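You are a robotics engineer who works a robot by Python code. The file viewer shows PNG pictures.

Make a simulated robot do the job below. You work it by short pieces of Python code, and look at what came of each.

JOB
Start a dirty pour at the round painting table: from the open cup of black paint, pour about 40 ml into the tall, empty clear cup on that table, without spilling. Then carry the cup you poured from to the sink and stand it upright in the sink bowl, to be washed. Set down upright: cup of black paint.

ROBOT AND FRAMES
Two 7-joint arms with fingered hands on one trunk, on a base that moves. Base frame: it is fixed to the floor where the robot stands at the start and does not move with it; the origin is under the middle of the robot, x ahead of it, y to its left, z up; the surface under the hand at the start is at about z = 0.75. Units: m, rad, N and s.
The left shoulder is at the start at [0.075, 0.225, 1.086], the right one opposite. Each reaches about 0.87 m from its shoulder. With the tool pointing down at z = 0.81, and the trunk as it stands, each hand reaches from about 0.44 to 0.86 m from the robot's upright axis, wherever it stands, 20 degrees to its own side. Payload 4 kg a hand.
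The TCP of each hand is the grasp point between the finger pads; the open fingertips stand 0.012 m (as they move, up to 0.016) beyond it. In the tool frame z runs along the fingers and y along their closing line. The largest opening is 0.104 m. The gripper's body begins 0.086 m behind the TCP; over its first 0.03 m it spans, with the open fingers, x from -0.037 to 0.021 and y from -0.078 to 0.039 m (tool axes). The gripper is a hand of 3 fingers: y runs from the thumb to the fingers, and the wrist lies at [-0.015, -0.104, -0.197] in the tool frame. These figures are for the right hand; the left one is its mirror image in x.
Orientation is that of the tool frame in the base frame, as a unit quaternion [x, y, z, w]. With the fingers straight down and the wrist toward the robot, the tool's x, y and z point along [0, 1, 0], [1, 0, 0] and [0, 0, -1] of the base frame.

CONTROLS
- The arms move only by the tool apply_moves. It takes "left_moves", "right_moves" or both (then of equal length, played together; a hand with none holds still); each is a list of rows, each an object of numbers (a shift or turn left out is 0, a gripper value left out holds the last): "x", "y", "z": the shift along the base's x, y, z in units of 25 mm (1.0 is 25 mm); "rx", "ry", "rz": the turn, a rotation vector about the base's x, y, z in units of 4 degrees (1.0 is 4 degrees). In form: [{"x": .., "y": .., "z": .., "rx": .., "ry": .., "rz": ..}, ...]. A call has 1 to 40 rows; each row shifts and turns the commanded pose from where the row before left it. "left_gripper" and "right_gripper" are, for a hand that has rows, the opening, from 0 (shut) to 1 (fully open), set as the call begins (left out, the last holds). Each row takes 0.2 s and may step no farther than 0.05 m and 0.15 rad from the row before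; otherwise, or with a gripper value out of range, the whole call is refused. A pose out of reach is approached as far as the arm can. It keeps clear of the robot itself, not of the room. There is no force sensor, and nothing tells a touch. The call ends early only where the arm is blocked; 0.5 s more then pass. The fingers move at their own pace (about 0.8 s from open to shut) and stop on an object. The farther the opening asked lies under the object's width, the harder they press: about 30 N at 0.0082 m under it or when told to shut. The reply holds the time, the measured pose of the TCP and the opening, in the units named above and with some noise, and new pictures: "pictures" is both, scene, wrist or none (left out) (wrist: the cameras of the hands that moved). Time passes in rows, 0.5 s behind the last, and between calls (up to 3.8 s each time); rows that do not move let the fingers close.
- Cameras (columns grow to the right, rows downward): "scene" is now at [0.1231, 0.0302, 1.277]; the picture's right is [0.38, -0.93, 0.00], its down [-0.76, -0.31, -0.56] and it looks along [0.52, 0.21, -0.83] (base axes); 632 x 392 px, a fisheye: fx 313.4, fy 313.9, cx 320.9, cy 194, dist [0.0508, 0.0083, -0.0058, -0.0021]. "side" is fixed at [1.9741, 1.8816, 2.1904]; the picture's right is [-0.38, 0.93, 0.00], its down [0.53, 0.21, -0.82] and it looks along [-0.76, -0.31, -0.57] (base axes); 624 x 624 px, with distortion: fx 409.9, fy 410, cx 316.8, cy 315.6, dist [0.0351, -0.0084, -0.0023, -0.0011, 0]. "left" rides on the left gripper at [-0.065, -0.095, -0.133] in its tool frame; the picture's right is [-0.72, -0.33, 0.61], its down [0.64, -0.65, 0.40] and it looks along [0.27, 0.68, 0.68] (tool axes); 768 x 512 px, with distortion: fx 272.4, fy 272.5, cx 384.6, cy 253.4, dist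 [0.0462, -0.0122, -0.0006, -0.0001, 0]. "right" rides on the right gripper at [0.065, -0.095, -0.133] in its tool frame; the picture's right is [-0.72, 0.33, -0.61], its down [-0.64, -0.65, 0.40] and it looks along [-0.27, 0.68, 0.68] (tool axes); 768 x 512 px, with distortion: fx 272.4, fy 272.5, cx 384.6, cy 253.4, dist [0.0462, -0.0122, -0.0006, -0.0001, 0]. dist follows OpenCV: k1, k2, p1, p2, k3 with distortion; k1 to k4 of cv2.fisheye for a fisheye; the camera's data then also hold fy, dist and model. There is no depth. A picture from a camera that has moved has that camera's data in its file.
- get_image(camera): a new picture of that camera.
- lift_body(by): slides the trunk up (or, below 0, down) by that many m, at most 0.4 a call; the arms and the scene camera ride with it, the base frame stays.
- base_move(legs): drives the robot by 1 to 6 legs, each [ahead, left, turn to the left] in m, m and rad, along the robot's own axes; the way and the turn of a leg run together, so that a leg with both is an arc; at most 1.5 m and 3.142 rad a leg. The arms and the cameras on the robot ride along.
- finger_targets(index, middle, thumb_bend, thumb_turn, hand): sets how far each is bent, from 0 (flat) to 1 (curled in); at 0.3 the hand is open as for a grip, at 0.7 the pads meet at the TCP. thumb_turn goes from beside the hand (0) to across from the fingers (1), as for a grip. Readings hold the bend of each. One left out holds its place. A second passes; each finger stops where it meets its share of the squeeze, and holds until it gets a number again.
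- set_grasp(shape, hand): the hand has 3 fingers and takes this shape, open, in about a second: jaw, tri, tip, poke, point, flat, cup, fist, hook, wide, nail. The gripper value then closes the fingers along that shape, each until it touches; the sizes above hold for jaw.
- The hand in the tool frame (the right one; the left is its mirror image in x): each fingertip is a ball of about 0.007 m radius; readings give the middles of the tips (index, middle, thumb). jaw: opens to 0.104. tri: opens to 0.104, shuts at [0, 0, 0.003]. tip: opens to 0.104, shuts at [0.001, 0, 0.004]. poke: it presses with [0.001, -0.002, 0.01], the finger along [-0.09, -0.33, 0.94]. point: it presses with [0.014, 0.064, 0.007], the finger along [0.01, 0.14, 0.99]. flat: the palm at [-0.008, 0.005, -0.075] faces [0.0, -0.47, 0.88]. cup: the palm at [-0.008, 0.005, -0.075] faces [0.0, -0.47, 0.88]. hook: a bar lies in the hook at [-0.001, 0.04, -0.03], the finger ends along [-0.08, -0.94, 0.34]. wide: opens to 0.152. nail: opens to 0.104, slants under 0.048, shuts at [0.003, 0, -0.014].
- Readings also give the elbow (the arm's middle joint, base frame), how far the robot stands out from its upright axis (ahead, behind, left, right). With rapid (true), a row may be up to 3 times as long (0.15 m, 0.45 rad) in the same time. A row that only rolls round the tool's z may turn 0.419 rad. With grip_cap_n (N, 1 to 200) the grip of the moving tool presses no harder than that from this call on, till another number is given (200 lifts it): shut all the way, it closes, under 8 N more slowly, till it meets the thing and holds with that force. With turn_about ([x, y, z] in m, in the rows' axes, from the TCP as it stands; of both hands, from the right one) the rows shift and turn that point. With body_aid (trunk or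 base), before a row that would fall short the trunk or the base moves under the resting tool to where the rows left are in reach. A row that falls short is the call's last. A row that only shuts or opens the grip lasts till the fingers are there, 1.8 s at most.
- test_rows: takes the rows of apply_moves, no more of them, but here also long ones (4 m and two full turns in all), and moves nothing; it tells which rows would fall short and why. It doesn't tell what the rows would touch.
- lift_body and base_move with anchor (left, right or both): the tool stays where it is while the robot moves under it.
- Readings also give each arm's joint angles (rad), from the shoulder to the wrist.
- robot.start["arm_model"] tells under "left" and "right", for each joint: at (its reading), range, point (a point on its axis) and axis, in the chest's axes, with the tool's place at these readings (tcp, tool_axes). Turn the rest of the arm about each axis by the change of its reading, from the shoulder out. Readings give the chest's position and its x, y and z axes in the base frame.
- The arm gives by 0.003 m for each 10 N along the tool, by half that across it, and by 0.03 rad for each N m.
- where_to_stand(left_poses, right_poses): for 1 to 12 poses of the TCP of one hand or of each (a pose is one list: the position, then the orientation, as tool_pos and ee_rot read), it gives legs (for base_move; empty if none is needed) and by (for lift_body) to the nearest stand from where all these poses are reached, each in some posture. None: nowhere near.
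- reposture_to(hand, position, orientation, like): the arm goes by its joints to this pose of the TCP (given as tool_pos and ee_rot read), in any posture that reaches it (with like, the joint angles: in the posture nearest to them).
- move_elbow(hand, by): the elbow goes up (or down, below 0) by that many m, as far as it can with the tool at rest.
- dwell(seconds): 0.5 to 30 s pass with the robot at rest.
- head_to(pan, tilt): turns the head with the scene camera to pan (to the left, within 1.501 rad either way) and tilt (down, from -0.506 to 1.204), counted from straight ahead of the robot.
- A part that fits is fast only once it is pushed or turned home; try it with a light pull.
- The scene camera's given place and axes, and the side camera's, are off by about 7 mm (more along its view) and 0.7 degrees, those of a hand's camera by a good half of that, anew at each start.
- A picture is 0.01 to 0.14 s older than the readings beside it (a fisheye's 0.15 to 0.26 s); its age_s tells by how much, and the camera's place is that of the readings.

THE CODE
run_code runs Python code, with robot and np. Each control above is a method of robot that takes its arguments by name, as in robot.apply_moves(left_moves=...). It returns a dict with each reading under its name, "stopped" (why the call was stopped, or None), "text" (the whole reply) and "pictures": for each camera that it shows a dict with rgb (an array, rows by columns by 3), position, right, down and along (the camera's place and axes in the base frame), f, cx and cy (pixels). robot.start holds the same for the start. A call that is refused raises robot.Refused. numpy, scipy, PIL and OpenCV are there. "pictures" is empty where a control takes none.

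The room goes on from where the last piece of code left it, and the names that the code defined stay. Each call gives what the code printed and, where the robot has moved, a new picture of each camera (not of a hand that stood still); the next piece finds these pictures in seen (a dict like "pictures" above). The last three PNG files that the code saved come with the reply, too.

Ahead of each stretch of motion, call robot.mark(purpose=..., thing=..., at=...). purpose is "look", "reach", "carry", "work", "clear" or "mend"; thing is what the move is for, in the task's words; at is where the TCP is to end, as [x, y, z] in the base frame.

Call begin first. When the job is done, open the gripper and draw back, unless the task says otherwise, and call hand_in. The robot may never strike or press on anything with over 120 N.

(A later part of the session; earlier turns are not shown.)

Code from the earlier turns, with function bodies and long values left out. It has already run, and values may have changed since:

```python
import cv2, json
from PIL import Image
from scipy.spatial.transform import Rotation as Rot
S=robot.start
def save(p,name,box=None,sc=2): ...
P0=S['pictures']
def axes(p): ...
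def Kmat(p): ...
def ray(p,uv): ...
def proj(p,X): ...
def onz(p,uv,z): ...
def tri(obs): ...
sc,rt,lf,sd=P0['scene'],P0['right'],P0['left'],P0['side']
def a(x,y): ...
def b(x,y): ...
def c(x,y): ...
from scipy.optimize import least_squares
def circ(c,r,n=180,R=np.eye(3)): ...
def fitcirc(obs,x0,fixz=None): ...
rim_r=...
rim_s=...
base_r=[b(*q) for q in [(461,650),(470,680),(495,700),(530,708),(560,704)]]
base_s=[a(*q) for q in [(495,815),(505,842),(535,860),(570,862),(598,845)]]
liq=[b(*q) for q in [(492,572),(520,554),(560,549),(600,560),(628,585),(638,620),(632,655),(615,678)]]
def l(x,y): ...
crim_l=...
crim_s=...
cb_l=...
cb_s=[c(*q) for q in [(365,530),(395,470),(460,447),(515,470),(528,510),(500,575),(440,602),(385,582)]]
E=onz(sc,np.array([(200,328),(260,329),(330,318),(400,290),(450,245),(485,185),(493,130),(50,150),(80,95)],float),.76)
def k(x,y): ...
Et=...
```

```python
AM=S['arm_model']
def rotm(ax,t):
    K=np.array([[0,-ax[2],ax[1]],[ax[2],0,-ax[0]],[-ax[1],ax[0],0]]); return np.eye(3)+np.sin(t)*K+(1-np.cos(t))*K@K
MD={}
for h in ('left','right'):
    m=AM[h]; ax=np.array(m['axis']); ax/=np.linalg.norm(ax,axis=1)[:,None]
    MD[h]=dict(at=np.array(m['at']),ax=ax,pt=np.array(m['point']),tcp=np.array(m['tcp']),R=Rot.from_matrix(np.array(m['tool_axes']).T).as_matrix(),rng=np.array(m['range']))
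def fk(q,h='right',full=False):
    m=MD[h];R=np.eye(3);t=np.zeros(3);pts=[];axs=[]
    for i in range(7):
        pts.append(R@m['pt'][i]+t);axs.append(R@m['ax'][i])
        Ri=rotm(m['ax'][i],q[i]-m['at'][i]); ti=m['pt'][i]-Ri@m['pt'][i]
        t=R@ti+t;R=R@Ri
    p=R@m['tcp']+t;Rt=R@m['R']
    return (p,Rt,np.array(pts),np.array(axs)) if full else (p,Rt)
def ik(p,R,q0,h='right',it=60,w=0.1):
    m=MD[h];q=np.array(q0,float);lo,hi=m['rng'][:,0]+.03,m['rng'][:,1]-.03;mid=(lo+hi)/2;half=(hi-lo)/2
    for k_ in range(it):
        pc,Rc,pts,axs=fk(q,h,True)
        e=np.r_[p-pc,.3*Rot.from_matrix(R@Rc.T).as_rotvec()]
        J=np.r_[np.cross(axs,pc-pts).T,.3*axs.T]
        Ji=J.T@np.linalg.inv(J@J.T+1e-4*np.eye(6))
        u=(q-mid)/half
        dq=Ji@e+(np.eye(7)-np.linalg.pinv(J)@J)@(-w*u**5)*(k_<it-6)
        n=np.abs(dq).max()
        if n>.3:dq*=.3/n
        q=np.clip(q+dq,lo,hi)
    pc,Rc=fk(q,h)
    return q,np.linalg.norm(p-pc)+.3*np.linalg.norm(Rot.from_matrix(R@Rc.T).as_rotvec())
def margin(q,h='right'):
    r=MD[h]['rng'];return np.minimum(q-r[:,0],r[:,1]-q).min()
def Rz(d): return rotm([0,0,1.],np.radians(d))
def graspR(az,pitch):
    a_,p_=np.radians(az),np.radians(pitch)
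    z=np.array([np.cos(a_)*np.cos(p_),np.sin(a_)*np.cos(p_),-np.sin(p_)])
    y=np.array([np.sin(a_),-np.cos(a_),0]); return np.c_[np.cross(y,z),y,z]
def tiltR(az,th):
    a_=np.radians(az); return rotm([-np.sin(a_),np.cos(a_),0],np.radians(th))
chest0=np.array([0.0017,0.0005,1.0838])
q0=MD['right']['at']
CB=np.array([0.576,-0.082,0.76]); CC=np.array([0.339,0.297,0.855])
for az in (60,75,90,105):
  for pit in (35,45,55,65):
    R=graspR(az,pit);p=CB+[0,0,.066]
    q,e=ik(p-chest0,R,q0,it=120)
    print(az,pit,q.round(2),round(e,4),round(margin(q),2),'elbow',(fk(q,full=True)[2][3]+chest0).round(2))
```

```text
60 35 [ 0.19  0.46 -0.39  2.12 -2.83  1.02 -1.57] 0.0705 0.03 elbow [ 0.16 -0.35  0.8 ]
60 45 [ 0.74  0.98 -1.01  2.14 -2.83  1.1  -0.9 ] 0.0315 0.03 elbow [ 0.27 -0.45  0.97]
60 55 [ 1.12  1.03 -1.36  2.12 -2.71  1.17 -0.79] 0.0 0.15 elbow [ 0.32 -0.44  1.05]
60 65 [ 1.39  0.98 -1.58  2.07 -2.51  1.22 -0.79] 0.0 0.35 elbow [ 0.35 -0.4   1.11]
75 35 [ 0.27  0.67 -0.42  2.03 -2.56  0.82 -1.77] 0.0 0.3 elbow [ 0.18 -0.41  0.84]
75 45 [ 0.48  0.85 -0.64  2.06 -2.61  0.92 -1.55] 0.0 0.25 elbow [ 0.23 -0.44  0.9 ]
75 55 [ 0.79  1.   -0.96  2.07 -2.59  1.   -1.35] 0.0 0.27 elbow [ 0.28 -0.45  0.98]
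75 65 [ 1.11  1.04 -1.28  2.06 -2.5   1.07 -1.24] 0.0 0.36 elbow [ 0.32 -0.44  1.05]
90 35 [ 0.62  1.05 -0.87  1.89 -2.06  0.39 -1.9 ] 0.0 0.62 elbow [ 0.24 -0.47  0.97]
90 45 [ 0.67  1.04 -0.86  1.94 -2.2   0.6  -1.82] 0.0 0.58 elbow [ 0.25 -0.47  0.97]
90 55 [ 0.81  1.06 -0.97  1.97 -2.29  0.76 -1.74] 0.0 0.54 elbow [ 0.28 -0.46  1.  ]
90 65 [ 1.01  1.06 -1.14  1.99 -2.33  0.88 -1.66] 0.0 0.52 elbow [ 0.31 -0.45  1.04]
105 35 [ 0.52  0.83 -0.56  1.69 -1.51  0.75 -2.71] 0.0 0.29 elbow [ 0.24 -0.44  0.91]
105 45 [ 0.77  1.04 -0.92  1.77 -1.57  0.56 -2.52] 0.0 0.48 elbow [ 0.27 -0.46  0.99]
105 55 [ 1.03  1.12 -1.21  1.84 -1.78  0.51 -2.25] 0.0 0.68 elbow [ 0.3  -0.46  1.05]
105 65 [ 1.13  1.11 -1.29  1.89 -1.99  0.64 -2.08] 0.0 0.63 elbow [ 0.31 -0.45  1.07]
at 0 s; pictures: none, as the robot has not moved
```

```python
def held(th,r0=.025,r1=.036,H=.098,n=400):
    h=(np.arange(n)+.5)/n*H; r=r0+(r1-r0)*h/H
    t=np.radians(th); x=r1-(H-h)/np.tan(t)   # liquid where x'>x
    u=np.clip(x/r,-1,1); A=r*r*(np.arccos(u)-u*np.sqrt(1-u*u))
    return A.sum()*H/n*1e6
print([(t,round(held(t),1)) for t in range(56,84,2)])
def vol(h,r0,k_): r1=r0+k_*h; return np.pi*h*(r0*r0+r0*r1+r1*r1)/3*1e6
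print([(h,round(vol(h/1000,.025,.11),1)) for h in (20,25,30,35,40)])
def pourpose(lip,az,delta,pit,th,dz=.036,r=.037):
    R0=graspR(az,pit);T=tiltR(az+delta,th);d=np.radians(az+delta)
    off=np.array([r*np.cos(d),r*np.sin(d),dz])
    return np.array(lip)-T@off,T@R0
qg,_=ik(CB+[0,0,.066]-chest0,graspR(90,50),q0,it=120)
for tgt in [(.339,.297),(.42,.1),(.5,0),(.5,-.1),(.56,-.05)]:
  for az in (60,75,90,105):
    for delta in (0,-25,-50):
        q=qg.copy();ms=[];es=[]
        for th in (0,25,50,65,80):
            p,R=pourpose([tgt[0],tgt[1]-.01,.875+.09*max(0,1-th/60)],az,delta,50,th)
            q,e=ik(p-chest0,R,q,it=40);ms.append(margin(q));es.append(e)
        pts=fk(q,full=True)[2]+chest0
        if max(es)<.002: print(tgt,az,delta,np.round(ms,2),q.round(2),'elb',pts[3].round(2),'wr',pts[5].round(2))
```

```text
[(56, np.float64(117.2)), (58, np.float64(106.7)), (60, np.float64(95.5)), (62, np.float64(84.4)), (64, np.float64(73.4)), (66, np.float64(62.8)), (68, np.float64(52.7)), (70, np.float64(43.1)), (72, np.float64(34.1)), (74, np.float64(25.8)), (76, np.float64(18.3)), (78, np.float64(11.6)), (80, np.float64(6.0)), (82, np.float64(1.8))]
[(20, 42.8), (25, 54.7), (30, 67.0), (35, 79.8), (40, 93.2)]
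(0.339, 0.297) 60 -50 [0.27 0.39 0.41 0.39 0.32] [ 1.9  -0.08 -1.52  1.1  -0.77  1.48 -0.95] elb [ 0.36 -0.05  1.16] wr [0.41 0.26 1.1 ]
(0.339, 0.297) 75 -50 [0.41 0.48 0.45 0.37 0.24] [ 1.95 -0.16 -1.57  0.95 -0.75  1.61 -1.26] elb [ 0.34 -0.03  1.16] wr [0.42 0.28 1.1 ]
(0.339, 0.297) 90 -50 [0.39 0.57 0.47 0.34 0.15] [ 1.99 -0.26 -1.62  0.8  -0.76  1.72 -1.55] elb [ 0.32 -0.    1.16] wr [0.42 0.3  1.1 ]
(0.339, 0.297) 105 0 [0.32 0.56 0.39 0.21 0.03] [ 2.4  -0.37 -1.65  1.18 -1.48  1.63 -1.73] elb [0.24 0.05 1.22] wr [0.22 0.33 1.07]
(0.339, 0.297) 105 -50 [0.31 0.6  0.48 0.31 0.04] [ 2.02 -0.36 -1.64  0.64 -0.83  1.82 -1.85] elb [0.3  0.02 1.15] wr [0.41 0.32 1.1 ]
(0.42, 0.1) 60 -25 [0.03 0.23 0.56 0.5  0.32] [ 2.07  0.21 -1.85  1.42 -0.87  1.68 -1.29] elb [ 0.37 -0.12  1.23] wr [0.45 0.16 1.1 ]
(0.42, 0.1) 60 -50 [0.06 0.21 0.48 0.68 0.53] [ 1.77  0.5  -1.61  1.58 -0.86  1.48 -1.09] elb [ 0.4  -0.23  1.18] wr [0.49 0.06 1.1 ]
(0.42, 0.1) 90 0 [0.04 0.15 0.36 0.53 0.45] [ 2.29  0.12 -1.87  1.79 -1.49  1.55 -1.44] elb [ 0.32 -0.08  1.28] wr [0.32 0.16 1.07]
(0.42, 0.1) 105 0 [0.16 0.2  0.32 0.44 0.52] [ 2.26  0.2  -1.86  1.93 -1.71  1.49 -1.52] elb [ 0.33 -0.1   1.29] wr [0.3  0.13 1.07]
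(0.42, 0.1) 105 -25 [0.11 0.24 0.48 0.57 0.44] [ 2.13  0.21 -1.82  1.6  -1.25  1.57 -1.81] elb [ 0.36 -0.11  1.25] wr [0.4  0.16 1.1 ]
(0.42, 0.1) 105 -50 [0.08 0.26 0.58 0.55 0.37] [ 1.92  0.31 -1.74  1.4  -0.95  1.64 -1.86] elb [ 0.39 -0.16  1.2 ] wr [0.49 0.12 1.1 ]
(0.5, 0) 75 0 [0.08 0.18 0.39 0.49 0.41] [ 2.15  0.34 -2.    1.77 -1.53  1.59 -1.46] elb [ 0.36 -0.15  1.27] wr [0.42 0.09 1.07]
(0.5, 0) 75 -25 [0.04 0.21 0.52 0.48 0.34] [ 2.    0.43 -1.92  1.48 -1.16  1.67 -1.67] elb [ 0.38 -0.19  1.24] wr [0.52 0.07 1.1 ]
(0.5, 0) 90 0 [0.21 0.23 0.35 0.47 0.47] [ 2.12  0.43 -1.97  1.91 -1.76  1.53 -1.55] elb [ 0.37 -0.18  1.27] wr [0.4  0.06 1.07]
(0.5, 0) 90 -25 [0.15 0.27 0.52 0.51 0.39] [ 2.01  0.45 -1.89  1.56 -1.3   1.62 -1.83] elb [ 0.38 -0.2   1.24] wr [0.5  0.07 1.1 ]
(0.5, 0) 90 -50 [0.12 0.3  0.59 0.5  0.33] [ 1.82  0.55 -1.78  1.36 -0.99  1.68 -1.88] elb [ 0.4  -0.25  1.19] wr [0.58 0.   1.1 ]
(0.5, 0) 105 0 [0.37 0.33 0.34 0.4  0.48] [ 2.07  0.53 -1.93  2.03 -1.99  1.47 -1.67] elb [ 0.37 -0.22  1.27] wr [0.38 0.03 1.07]
(0.5, 0) 105 -25 [0.31 0.37 0.53 0.56 0.45] [ 2.    0.48 -1.87  1.65 -1.44  1.56 -1.98] elb [ 0.38 -0.21  1.24] wr [0.48 0.06 1.1 ]
(0.5, 0) 105 -50 [0.26 0.41 0.61 0.49 0.32] [ 1.84  0.5  -1.8   1.34 -1.07  1.69 -2.1 ] elb [ 0.4  -0.23  1.2 ] wr [0.57 0.02 1.1 ]
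(0.5, -0.1) 75 0 [0.07 0.1  0.22 0.35 0.4 ] [ 2.08  0.64 -2.03  2.02 -1.73  1.61 -1.45] elb [ 0.37 -0.25  1.27] wr [ 0.42 -0.01  1.07]
(0.5, -0.1) 90 0 [0.23 0.19 0.21 0.28 0.37] [ 2.02  0.75 -1.98  2.14 -1.97  1.58 -1.59] elb [ 0.36 -0.29  1.26] wr [ 0.4  -0.04  1.07]
(0.5, -0.1) 90 -25 [0.17 0.23 0.39 0.47 0.39] [ 1.95  0.74 -1.9   1.79 -1.45  1.61 -1.85] elb [ 0.37 -0.29  1.24] wr [ 0.5  -0.03  1.1 ]
(0.5, -0.1) 90 -50 [0.12 0.26 0.52 0.46 0.32] [ 1.77  0.81 -1.79  1.53 -1.09  1.68 -1.96] elb [ 0.38 -0.33  1.2 ] wr [ 0.58 -0.1   1.1 ]
(0.5, -0.1) 105 0 [0.41 0.31 0.24 0.23 0.27] [ 1.92  0.88 -1.91  2.25 -2.21  1.53 -1.78] elb [ 0.36 -0.34  1.24] wr [ 0.38 -0.07  1.07]
(0.5, -0.1) 105 -25 [0.36 0.35 0.42 0.51 0.44] [ 1.94  0.77 -1.87  1.87 -1.6   1.56 -2.02] elb [ 0.37 -0.3   1.24] wr [ 0.48 -0.04  1.1 ]
(0.5, -0.1) 105 -50 [0.3  0.39 0.57 0.46 0.32] [ 1.8   0.77 -1.8   1.54 -1.18  1.68 -2.17] elb [ 0.38 -0.31  1.2 ] wr [ 0.57 -0.08  1.1 ]
(0.56, -0.05) 60 0 [0.17 0.31 0.47 0.44 0.34] [ 2.05  0.39 -2.05  1.54 -1.49  1.67 -1.52] elb [ 0.38 -0.18  1.24] wr [0.51 0.06 1.07]
(0.56, -0.05) 60 -25 [0.14 0.34 0.51 0.43 0.26] [ 1.91  0.47 -1.95  1.25 -1.14  1.75 -1.68] elb [ 0.39 -0.21  1.21] wr [0.59 0.01 1.1 ]
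(0.56, -0.05) 60 -50 [0.13 0.34 0.6  0.5  0.31] [ 1.71  0.67 -1.73  1.21 -0.92  1.69 -1.59] elb [ 0.4  -0.29  1.17] wr [ 0.63 -0.09  1.1 ]
(0.56, -0.05) 75 0 [0.27 0.33 0.5  0.49 0.41] [ 2.04  0.48 -2.01  1.7  -1.7   1.59 -1.61] elb [ 0.38 -0.21  1.25] wr [0.48 0.04 1.07]
(0.56, -0.05) 75 -25 [0.22 0.37 0.53 0.46 0.31] [ 1.92  0.49 -1.93  1.33 -1.27  1.69 -1.85] elb [ 0.39 -0.22  1.22] wr [0.58 0.02 1.1 ]
(0.56, -0.05) 75 -50 [0.19 0.39 0.57 0.47 0.27] [ 1.75  0.6  -1.78  1.15 -0.97  1.74 -1.85] elb [ 0.4  -0.27  1.17] wr [ 0.64 -0.07  1.1 ]
(0.56, -0.05) 90 0 [0.41 0.41 0.48 0.56 0.49] [ 2.    0.58 -1.97  1.84 -1.92  1.52 -1.72] elb [ 0.38 -0.24  1.25] wr [0.46 0.01 1.07]
(0.56, -0.05) 90 -25 [0.36 0.45 0.59 0.51 0.38] [ 1.92  0.52 -1.9   1.43 -1.41  1.63 -2.01] elb [ 0.39 -0.23  1.22] wr [0.56 0.02 1.1 ]
(0.56, -0.05) 90 -50 [0.31 0.49 0.58 0.45 0.25] [ 1.77  0.55 -1.8   1.12 -1.05  1.75 -2.1 ] elb [ 0.4  -0.25  1.18] wr [ 0.64 -0.05  1.1 ]
(0.56, -0.05) 105 0 [0.61 0.53 0.49 0.51 0.56] [ 1.95  0.69 -1.92  1.96 -2.13  1.43 -1.86] elb [ 0.38 -0.28  1.24] wr [ 0.44 -0.02  1.07]
(0.56, -0.05) 105 -25 [0.55 0.57 0.68 0.57 0.45] [ 1.92  0.57 -1.87  1.53 -1.55  1.56 -2.16] elb [ 0.39 -0.24  1.22] wr [0.54 0.01 1.1 ]
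(0.56, -0.05) 105 -50 [0.49 0.62 0.59 0.45 0.26] [ 1.78  0.51 -1.81  1.12 -1.15  1.75 -2.32] elb [ 0.4  -0.24  1.18] wr [ 0.63 -0.03  1.1 ]
at 0 s; pictures: none, as the robot has not moved
```

```python
from scipy.interpolate import CubicSpline, PchipInterpolator
from scipy.spatial.transform import Slerp
def Rq(q): return Rot.from_quat(q).as_matrix()
CMD={'right':[np.array(S['right_tool_pos']),graspR(90,90)]}
def rows_from(poses,start):
    p0,R0=start;rows=[]
    for p,R in poses:
        d=(p-p0)/.025; w=np.degrees(Rot.from_matrix(R@R0.T).as_rotvec())/4
        rows.append(dict(x=float(d[0]),y=float(d[1]),z=float(d[2]),rx=float(w[0]),ry=float(w[1]),rz=float(w[2])));p0,R0=p,R
    return rows
def ease(n,a_=.25):
    t=(np.arange(n)+.5)/n; v=np.minimum(1,np.minimum(t,1-t)/a_+.15); return np.cumsum(v)/v.sum()
def path(start,wps,step=.025,astep=6,n=None):
    P=[start[0]]+[np.array(w[0],float) for w in wps];Rs=[start[1]]+[w[1] for w in wps]
    L=[max(np.linalg.norm(P[i+1]-P[i])/step,np.degrees(Rot.from_matrix(Rs[i+1]@Rs[i].T).magnitude())/astep,1e-3) for i in range(len(wps))]
    s=np.r_[0,np.cumsum(L)]
    if n is None: n=max(2,int(np.ceil(s[-1]*1.22)))
    u=np.minimum(ease(n)*s[-1],s[-1])
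    f=PchipInterpolator(s,np.array(P)); sl=Slerp(s,Rot.from_matrix(np.array(Rs)))
    return [(f(x),sl(x).as_matrix()) for x in u]
def show(r):
    print({k_:r[k_] for k_ in ('stopped','t','right_tool_pos','right_ee_rot','right_finger_gap','right_joint angles','right_elbow','chest position','robot x, y, heading') if k_ in r})
    c_=CMD['right'];print('err pos',np.array(r['right_tool_pos'])-c_[0],'rot deg',np.degrees(Rot.from_matrix(Rq(r['right_ee_rot'])@c_[1].T).as_rotvec()))
def go(poses,**kw):
    global last
    rows=rows_from(poses,CMD['right'])
    last=robot.apply_moves(right_moves=rows,**kw)
    CMD['right']=[np.array(poses[-1][0]),poses[-1][1]]
    show(last);return last
RG=graspR(90,55);PG=np.array([0.576,-0.082,0.828]);PRE=PG-.085*RG[:,2]
poses=[(PRE,RG),(PG,RG),(PG+[0,0,.22],RG)]
for th in (30,55,68,80):
    poses.append(pourpose([.56,.037,.875+.09*max(0,1-th/60)],90,0,55,th,.034))
print(robot.test_rows(right_moves=rows_from(poses,CMD['right']))['text'])
poses=[(PRE,RG),(PG,RG),(PG+[0,0,.22],RG)]
for th in (30,55,68,80):
    poses.append(pourpose([.56,.037,.875+.09*max(0,1-th/60)],90,-20,55,th,.034))
print(robot.test_rows(right_moves=rows_from(poses,CMD['right']))['text'])
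```

```text
every row is in reach
right fingertips at the last pose, as now bent (base frame): [[0.616, -0.002, 0.901], [0.617, -0.015, 0.913], [0.499, -0.006, 0.906]]
every row is in reach
right fingertips at the last pose, as now bent (base frame): [[0.595, -0.015, 0.882], [0.596, -0.029, 0.892], [0.49, 0.012, 0.926]]
at 0 s; pictures: scene, side
```

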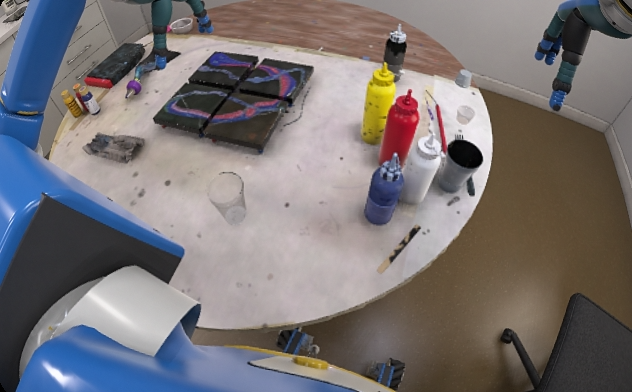

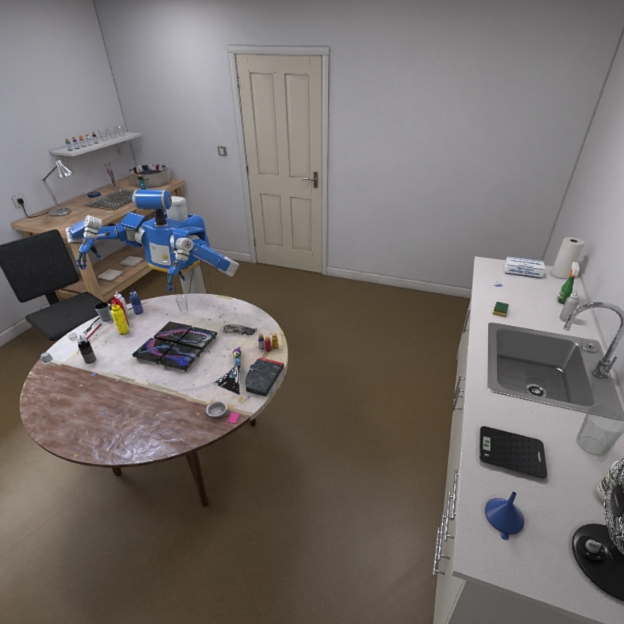

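```python
robot.mark(purpose="reach",thing="cup of black paint",at=PG.tolist())
r=go(path(CMD['right'],[(PG-.15*RG[:,2]+[0,.012,.01],graspR(90,60)),(PRE,RG)],step=.027),pictures='both')
P1=r['pictures']
def overlay(p,curves,name,box=None,sc=3,cols=((255,0,0),(0,255,0),(0,160,255),(255,255,0),(255,0,255))):
    im=np.asarray(p['rgb']).astype(np.uint8)
    if box is None: box=(0,0,im.shape[1],im.shape[0])
    im=np.array(Image.fromarray(im).crop(box).resize((int((box[2]-box[0])*sc),int((box[3]-box[1])*sc)),Image.BICUBIC))
    for i,C in enumerate(curves):
        for u in np.atleast_2d(proj(p,C)):
            x,y=(u[0]-box[0]+.5)*sc-.5,(u[1]-box[1]+.5)*sc-.5
            if abs(x)<1e4 and abs(y)<1e4: cv2.circle(im,(int(round(x)),int(round(y))),1,cols[i%len(cols)],-1)
    Image.fromarray(im).save(name)
u=proj(P1['right'],[.576,-.082,.82]).astype(int);print(u)
bx=(u[0]-100,u[1]-100,u[0]+100,u[1]+100);print(bx)
overlay(P1['right'],[circ([.575,-.082,.862],.037,40),circ([.576,-.082,.76],.026,40)],'a.png',bx,5)
```

```text
{'stopped': None, 't': 3.1, 'right_tool_pos': [0.5737, -0.1336, 0.9008], 'right_ee_rot': [0.674, 0.675, 0.212, -0.213], 'right_finger_gap': 0.1038, 'right_joint angles': [0.67, 1.11, -0.567, 2.032, -2.018, 0.962, -2.005], 'right_elbow': [0.2452, -0.4854, 0.9897], 'chest position': [0.0026, 0.0001, 1.0796], 'robot x, y, heading': [0.0029, 0.0015, 0.003]}
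err pos [-0.0023 -0.0028  0.0032] rot deg [-0.0261  0.0529  0.1016]
[316 339]
(np.int64(216), np.int64(239), np.int64(416), np.int64(439))
at 3 s; pictures: scene, right, side, a.png
```

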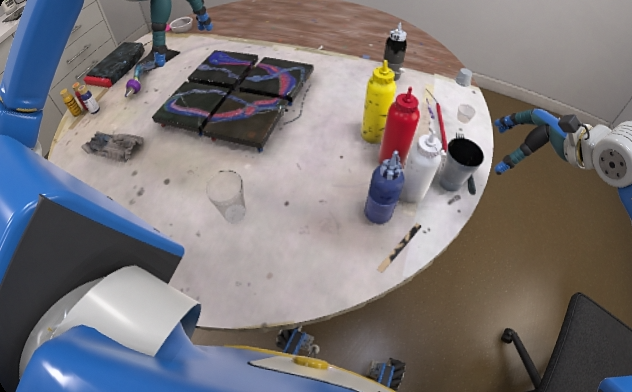

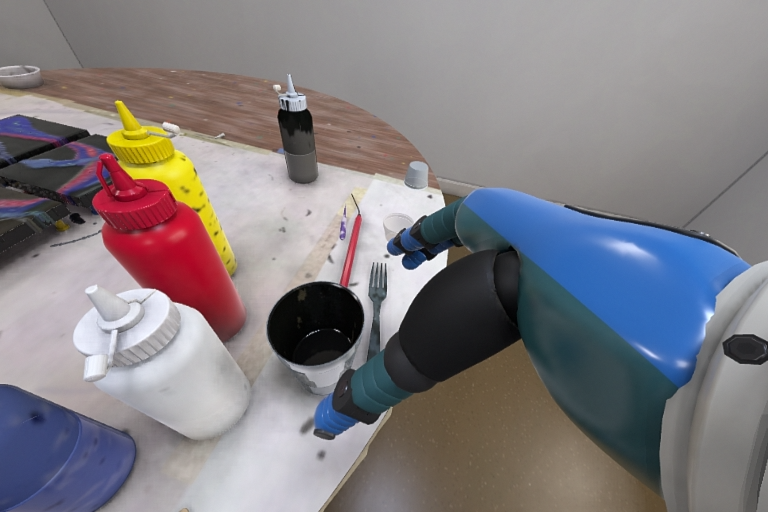

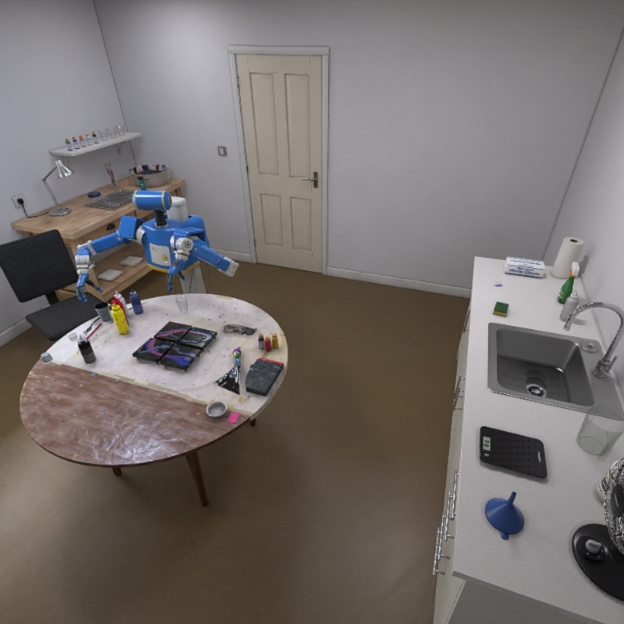

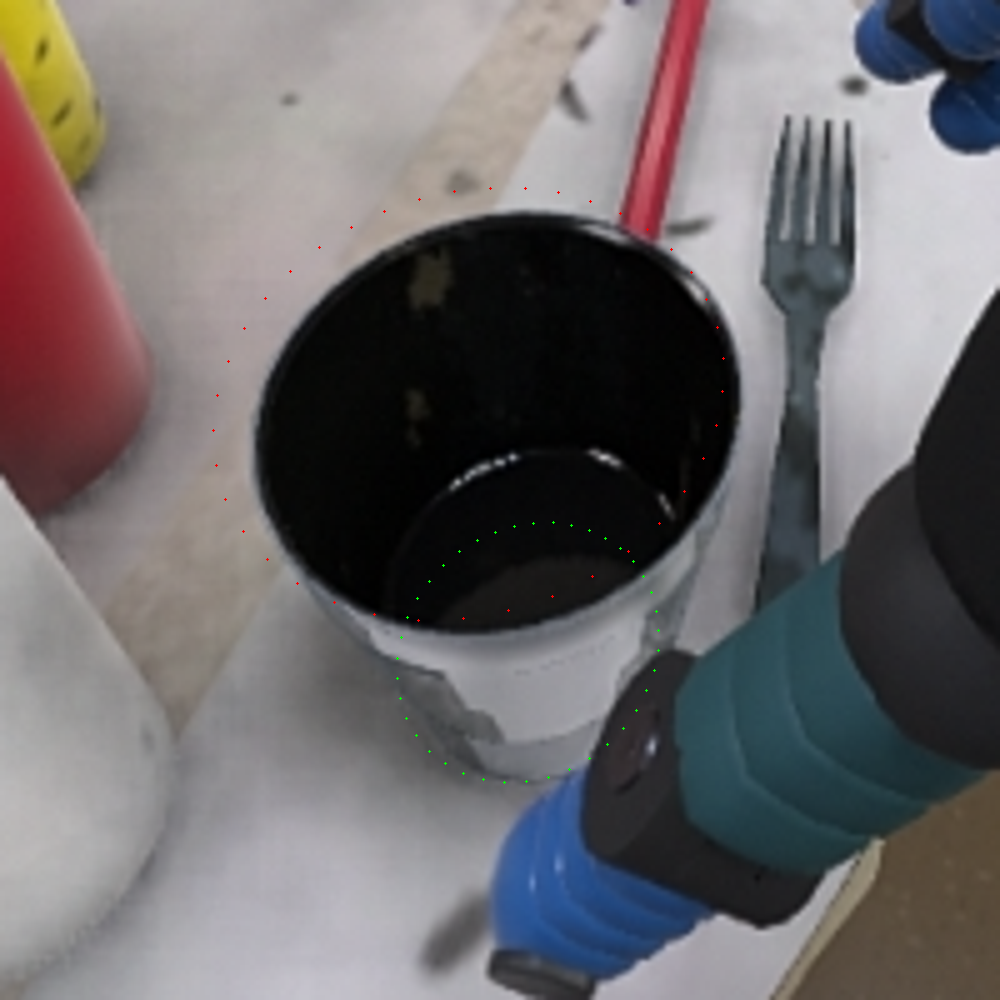

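```python
r1=P1['right']
def d(x,y): return (216+x/5-.4,239+y/5-.4)
rim_1=[d(*q) for q in [(252,450),(275,355),(340,282),(430,228),(530,210),(620,224),(700,275),(738,345),(738,430),(700,520),(620,598),(480,640),(380,625),(290,555)]]
print(fitcirc([(rt,rim_r),(r1,rim_1)],[.57,-.08,.86,.04]))
print(fitcirc([(rt,rim_r),(r1,rim_1),(sc,rim_s)],[.57,-.08,.86,.04]))
liq_1=[d(*q) for q in [(388,590),(405,540),(450,490),(500,460),(560,450),(605,457),(650,485),(675,518)]]
print('liq',fitcirc([(rt,liq),(r1,liq_1)],[.57,-.08,.79,.03]))
base_1=[d(*q) for q in [(440,755),(480,777),(525,783),(570,775)]]
print('base',fitcirc([(rt,base_r),(r1,base_1)],[.57,-.08,.76,.03]))
for n,u0,u1 in [('spot',b(791,353),d(853,86)),('spot2',b(482,843),(321,455)),('spot3',b(428,239),d(289,99)),('spot4',b(537,341),d(461,182)),('tine',b(783,381),d(849,123)),('white',b(255,490),(91,290))]:
    print(n,tri([(rt,u0),(r1,u1)]))
Rt=Rq(r['right_ee_rot']);tips=np.array(r['right_tool_pos'])+np.array(r['right_fingertips'])@Rt.T
print(proj(r1,tips))
overlay(r1,[tips]+[circ(t,.007,24,axes(r1).T) for t in tips],'a.png',(290,200,470,460),4)
```

```text
(array([ 0.5794, -0.0834,  0.8501,  0.0379]), np.float64(0.00044411090143910164))
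(array([ 0.5777, -0.0836,  0.8567,  0.0372]), np.float64(0.0020759191249258247))
liq (array([ 0.58  , -0.0835,  0.7783,  0.0296]), np.float64(0.00042061031920256827))
base (array([ 0.5771, -0.0834,  0.7564,  0.0252]), np.float64(0.0006524221476512208))
spot (array([ 0.7636, -0.0888,  0.749 ]), [0.0, 0.0])
spot2 (array([ 0.5142, -0.1144,  0.7472]), [0.0003, 0.0003])
spot3 (array([0.6917, 0.0575, 0.7496]), [0.0001, 0.0001])
spot4 (array([ 0.6835, -0.0018,  0.75  ]), [0.0001, 0.0001])
tine (array([ 0.743 , -0.094 ,  0.7552]), [0.0, 0.0])
white (array([ 0.5163, -0.006 ,  0.9258]), [0.0004, 0.0004])
[[394.9875 246.5538]
 [410.6421 259.3843]
 [332.9428 409.2926]]
at 3 s; pictures: a.png
```

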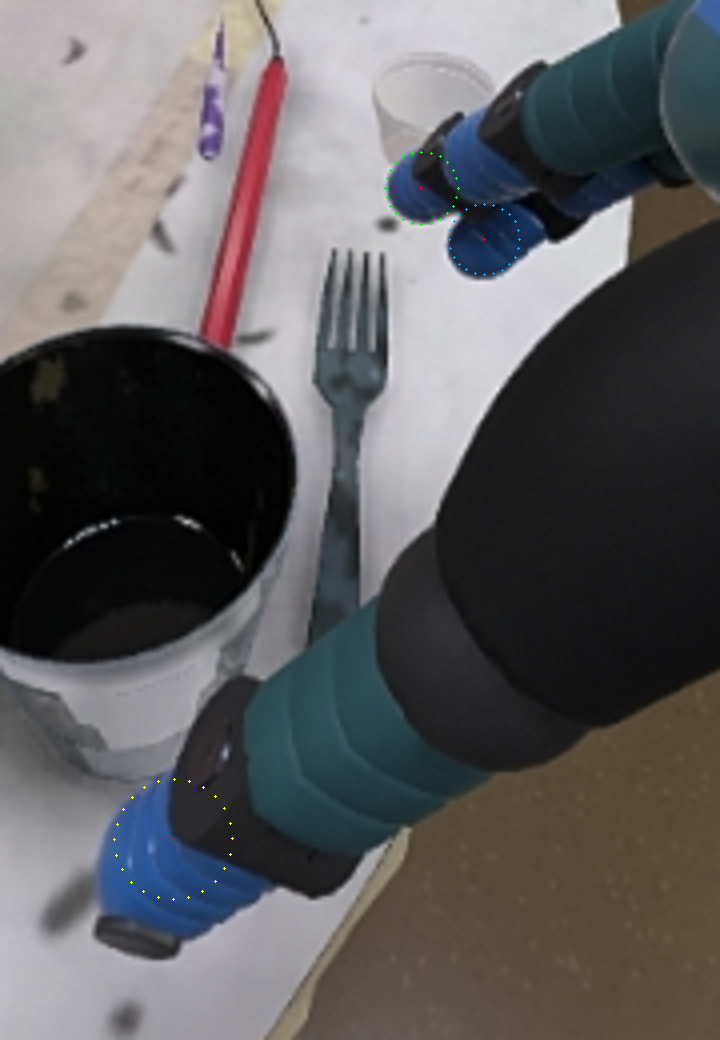

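```python
PG=np.array([0.5800,-0.0830,0.816])
robot.mark(purpose="reach",thing="cup of black paint",at=PG.tolist())
r=go(path(CMD['right'],[(PG-.05*RG[:,2],RG),(PG,RG)],step=.016),pictures='both')
P2=r['pictures'];r2=P2['right']
overlay(r2,[circ([.5795,-.0835,.850],.038,60),circ([.58,-.0835,.7783],.0296,40)],'a.png',(260,180,520,440),4)
```

```text
{'stopped': None, 't': 5.1, 'right_tool_pos': [0.5773, -0.0836, 0.8202], 'right_ee_rot': [0.674, 0.675, 0.212, -0.213], 'right_finger_gap': 0.1036, 'right_joint angles': [0.627, 0.925, -0.705, 1.965, -2.283, 0.902, -1.932], 'right_elbow': [0.2592, -0.4499, 0.9371], 'chest position': [0.0028, 0.0004, 1.0796], 'robot x, y, heading': [0.0029, 0.0015, 0.003]}
err pos [-0.0027 -0.0006  0.0042] rot deg [-0.0261  0.0529  0.1016]
at 5 s; pictures: scene, right, side, a.png
```

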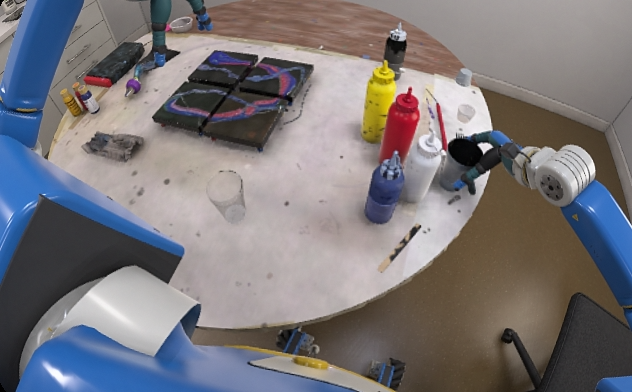

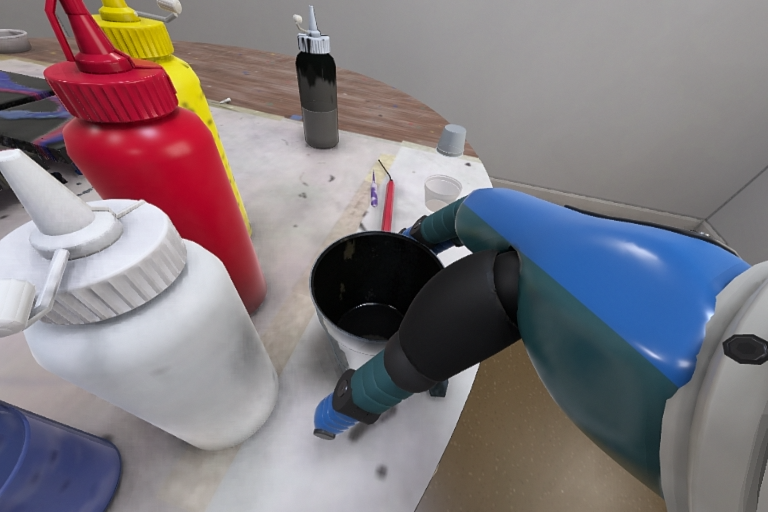

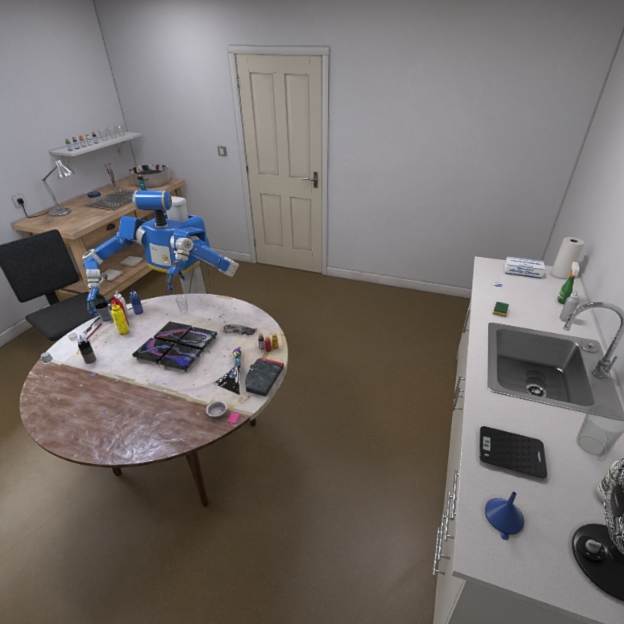

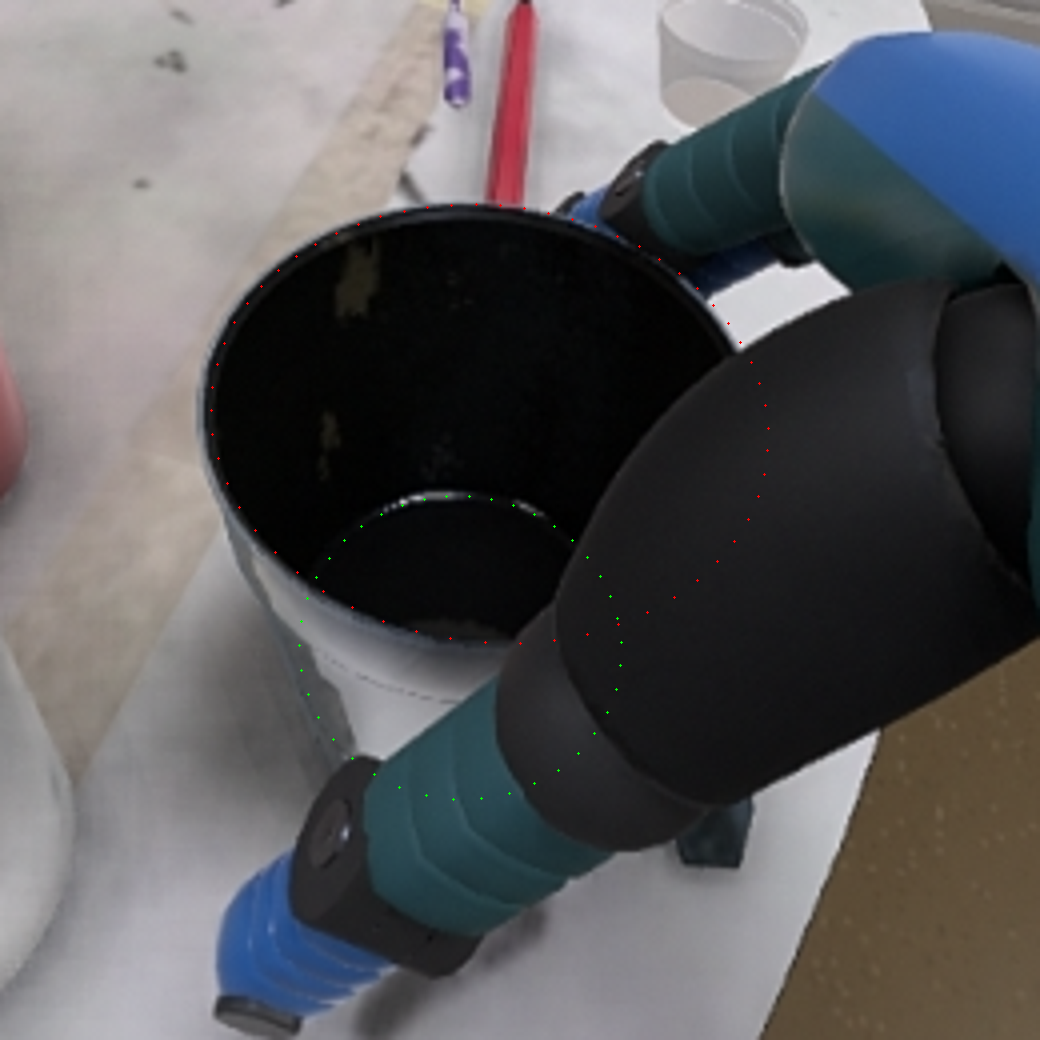

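```python
p=CMD['right'][0]+[.002,.0015,-.002]
r=go([(p,RG)]*5,right_gripper=0.0,grip_cap_n=12,pictures='both')
print(r['right_fingertips'],r['right_bend'])
P3=r['pictures'];r3=P3['right'];G3=r
overlay(r3,[circ([.579,-.082,.850],.038,60),circ([.579,-.082,.7783],.0296,40)],'a.png',(260,180,520,440),4)
```

```text
{'stopped': None, 't': 6.5, 'right_tool_pos': [0.5795, -0.0821, 0.8164], 'right_ee_rot': [0.674, 0.675, 0.212, -0.213], 'right_finger_gap': 0.0732, 'right_joint angles': [0.628, 0.918, -0.709, 1.955, -2.286, 0.899, -1.936], 'right_elbow': [0.2617, -0.45, 0.9354], 'chest position': [0.0028, 0.0003, 1.0796], 'robot x, y, heading': [0.0029, 0.0015, 0.003]}
err pos [-0.0025 -0.0006  0.0024] rot deg [-0.0261  0.0529  0.1016]
[[0.0056, 0.0592, 0.0034], [-0.0106, 0.0388, 0.0036], [-0.0001, -0.039, 0.0028]] [0.3, 0.46, 0.46, 0.99]
at 7 s; pictures: scene, right, side, a.png
```

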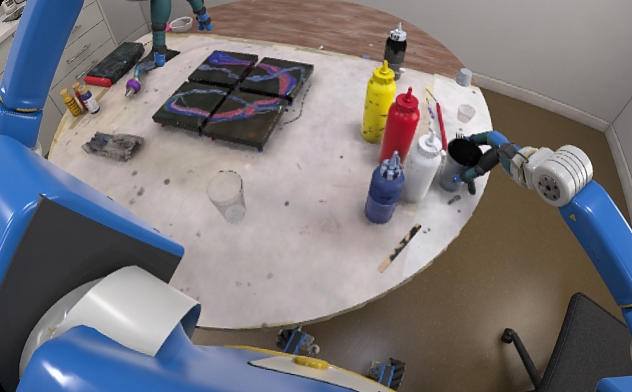

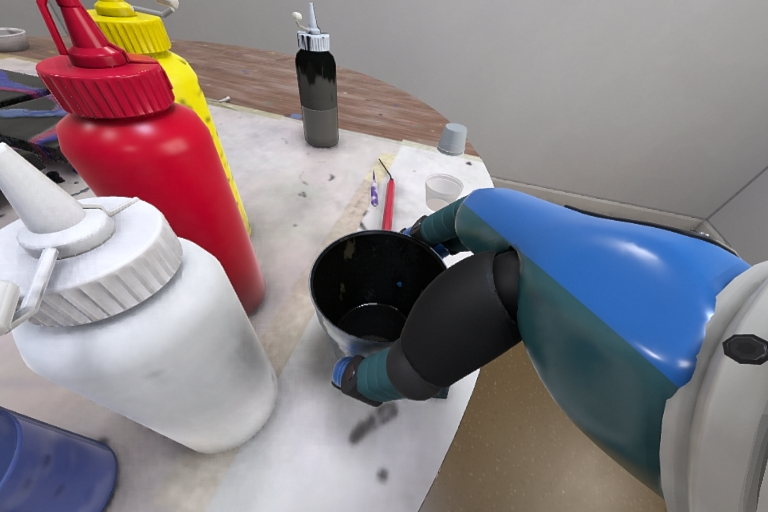

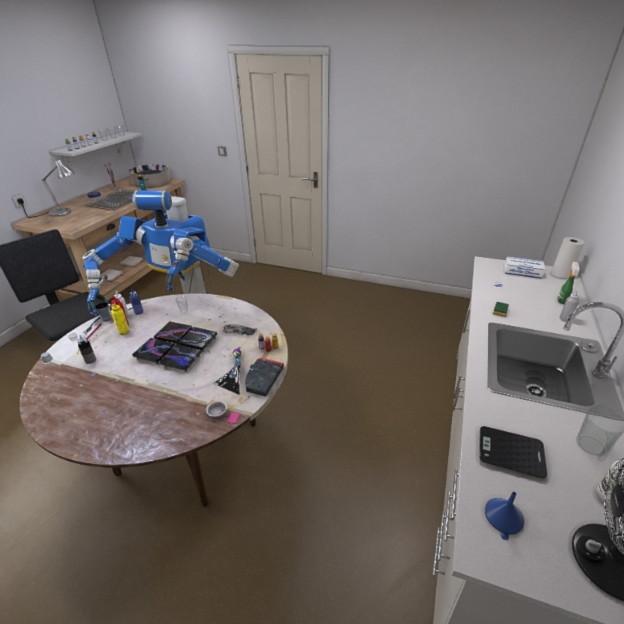

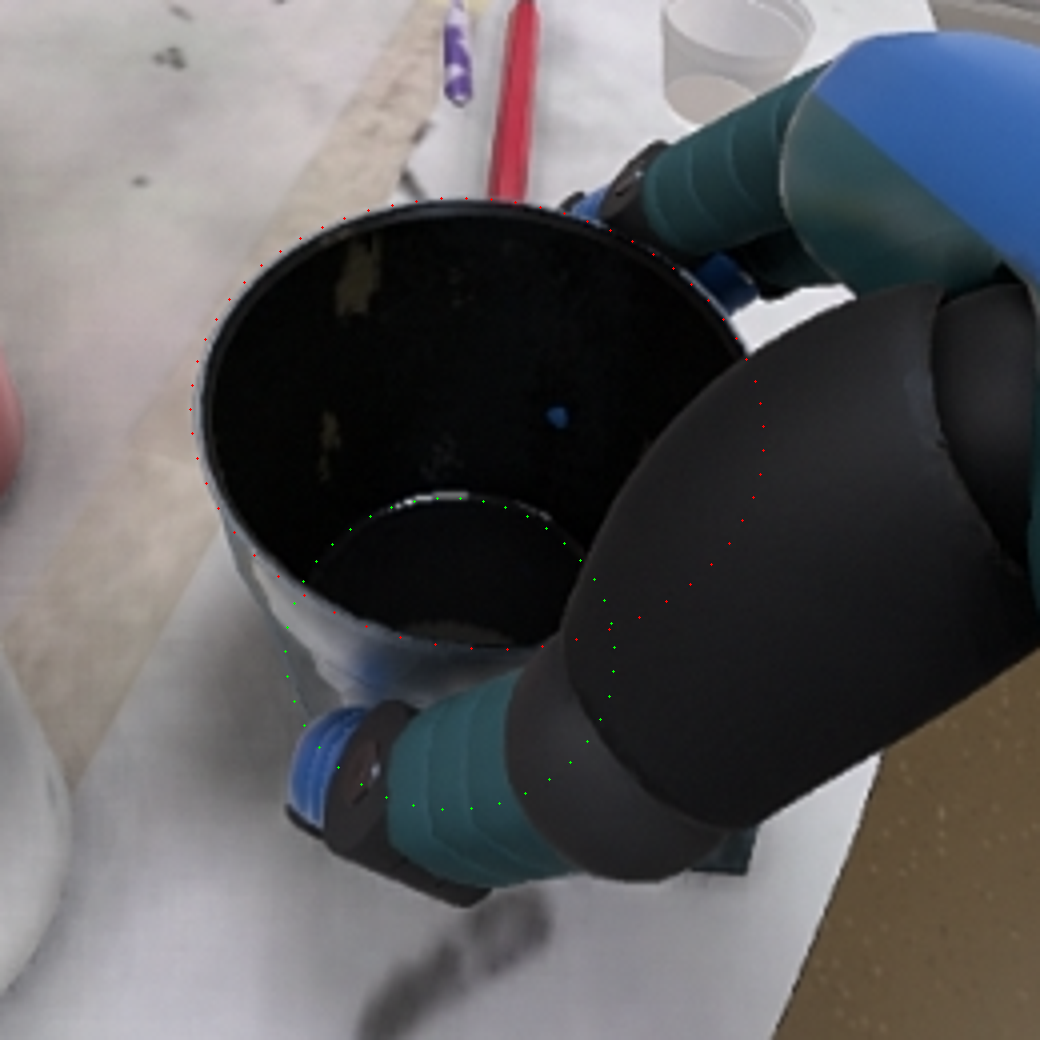

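```python
g=robot.get_image(camera='right');print(g['text'])
save(g['pictures']['right'],'a.png',(380,180,520,300),8)
im=np.asarray(g['pictures']['right']['rgb']).astype(float)
Image.fromarray((255*(im[180:300,380:520]/255)**.5).astype(np.uint8)).resize((1120,960),Image.BICUBIC).save('a.png')
save(P3['scene'],'b.png',(430,110,550,210),9)
save(seen['side'],'c.png',(70,260,130,330),12)
```

```text
taken
at 7 s; pictures: a.png, b.png, c.png
```

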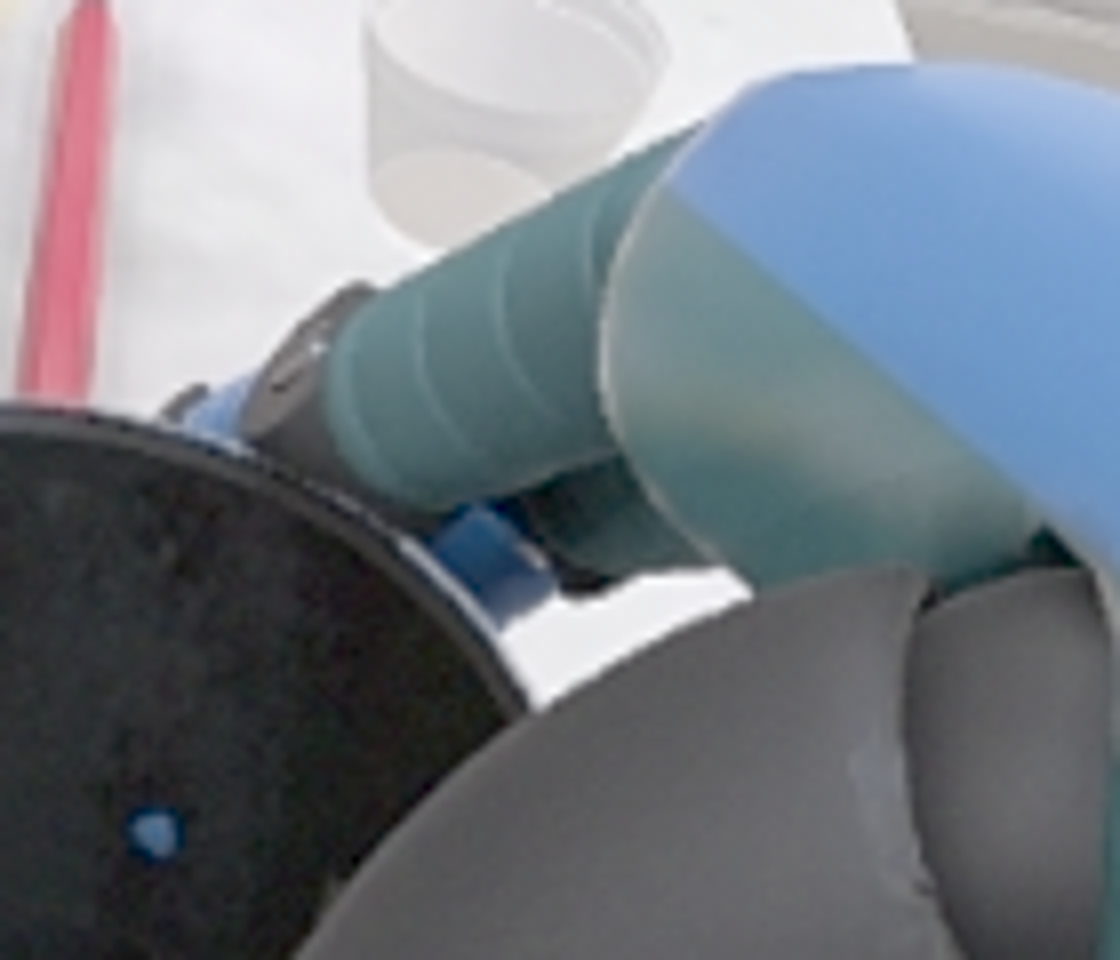

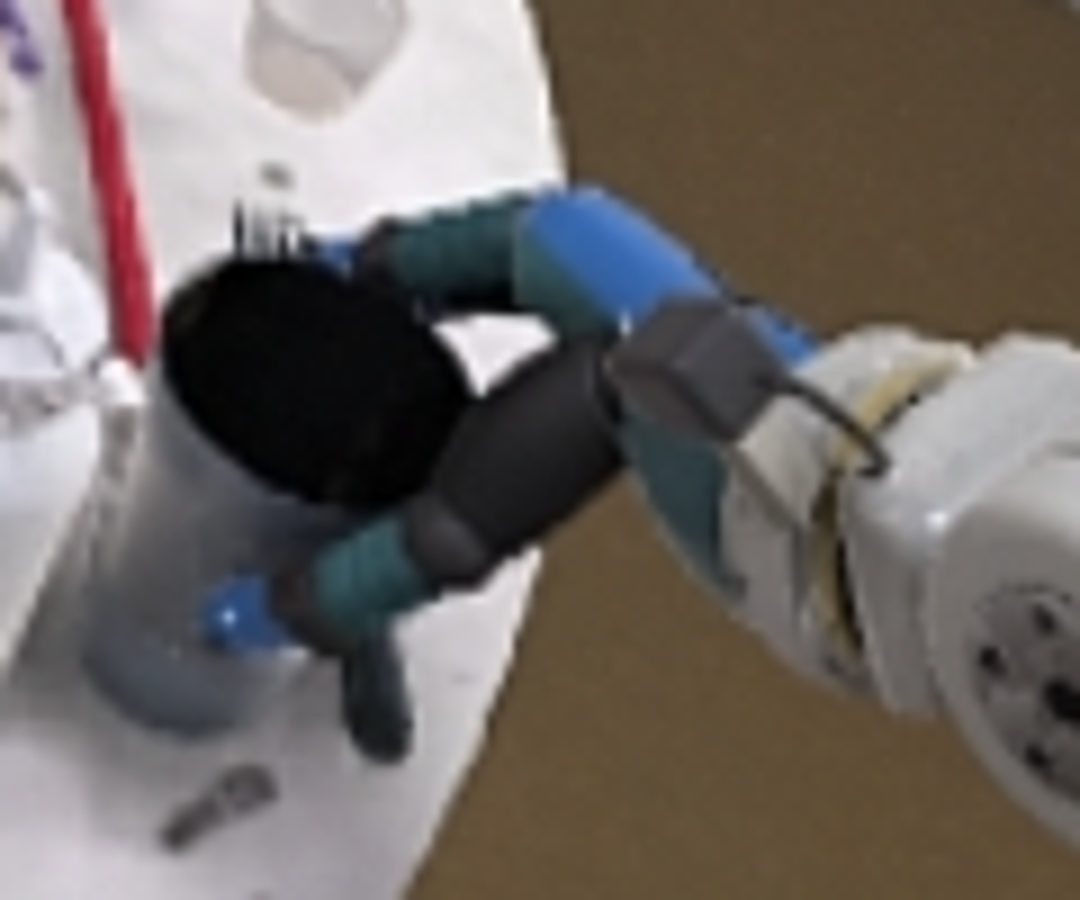

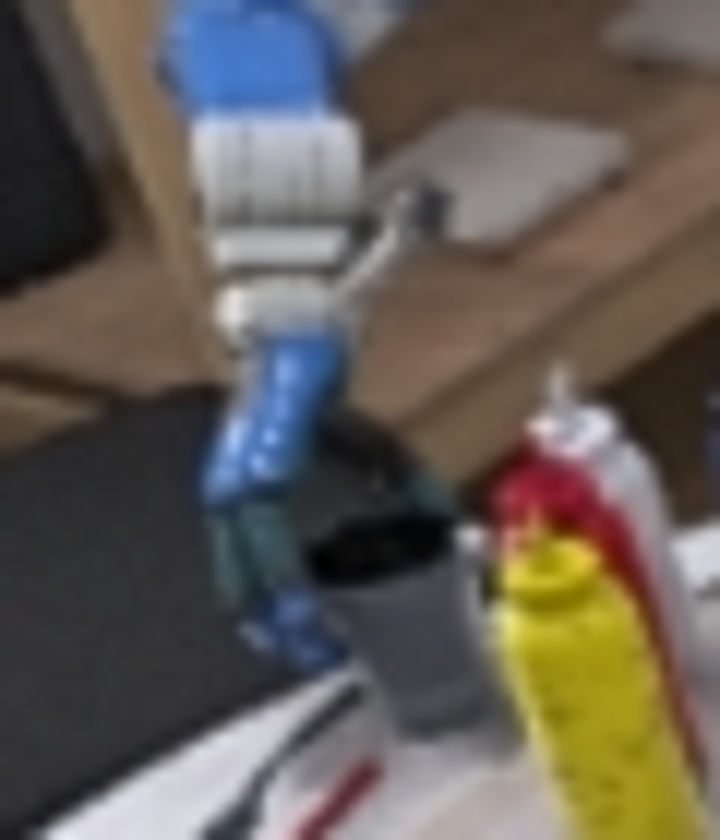

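```python
robot.mark(purpose="reach",thing="cup of black paint",at=[0.5795,-0.082,0.816])
r=robot.finger_targets(index=0.6,hand='right');show(r)
print(r['right_fingertips'],r['right_bend'],r['right_shape']);print(r['text'])
r4=robot.get_image(camera='right')['pictures']['right']
overlay(r4,[circ([.579,-.082,.850],.038,60),circ([.579,-.082,.7783],.0296,40)],'a.png',(260,180,520,440),4)
```

```text
{'stopped': None, 't': 7.9, 'right_tool_pos': [0.5794, -0.0821, 0.818], 'right_ee_rot': [0.674, 0.675, 0.212, -0.213], 'right_finger_gap': 0.0667, 'right_joint angles': [0.628, 0.92, -0.709, 1.953, -2.283, 0.899, -1.937], 'right_elbow': [0.2611, -0.4489, 0.9388], 'chest position': [0.0026, 0.0004, 1.0796], 'robot x, y, heading': [0.0029, 0.0015, 0.003]}
err pos [-0.0026 -0.0006  0.004 ] rot deg [-0.0261  0.0529  0.1016]
[[0.0059, 0.038, 0.0084], [-0.0106, 0.0388, 0.0036], [0.0, -0.0433, 0.0038]] [0.43, 0.45, 0.44, 0.99] fingers
t: 7.9
left_tool_pos: [0.4569, 0.4066, 1.0359]
left_ee_rot: [0.707, 0.707, -0.001, 0.0]
left_finger_gap: 0.1035
left_shape: jaw
left_bend: [0.3, 0.3, 0.3, 0.97]
left_fingertips: [[-0.0051, 0.0571, 0.0023], [0.0113, 0.0594, 0.0037], [-0.0003, -0.0584, 0.0017]]
left_joint angles: [0.255, 1.299, 0.457, 2.093, 1.339, -1.744, 0.452]
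left_elbow: [0.1414, 0.53, 1.0189]
right_tool_pos: [0.5794, -0.0821, 0.818]
right_ee_rot: [0.674, 0.675, 0.212, -0.213]
right_finger_gap: 0.0667
right_shape: fingers
right_bend: [0.43, 0.45, 0.44, 0.99]
right_fingertips: [[0.0059, 0.038, 0.0084], [-0.0106, 0.0388, 0.0036], [0.0, -0.0433, 0.0038]]
right_joint angles: [0.628, 0.92, -0.709, 1.953, -2.283, 0.899, -1.937]
right_elbow: [0.2611, -0.4489, 0.9388]
trunk travel left (down, up): [-0.495, 0.445]
robot x, y, heading: [0.0029, 0.0015, 0.003]
stands out: [0.65, 0.305, 0.608, 0.524]
chest position: [0.0026, 0.0004, 1.0796]
chest axes: [[1.0, 0.0, -0.002], [0.0, 1.0, -0.0008], [0.002, 0.0008, 1.0]]
head pan, tilt: [0.389, 0.97]
at 8 s; pictures: scene, right, side, a.png
```

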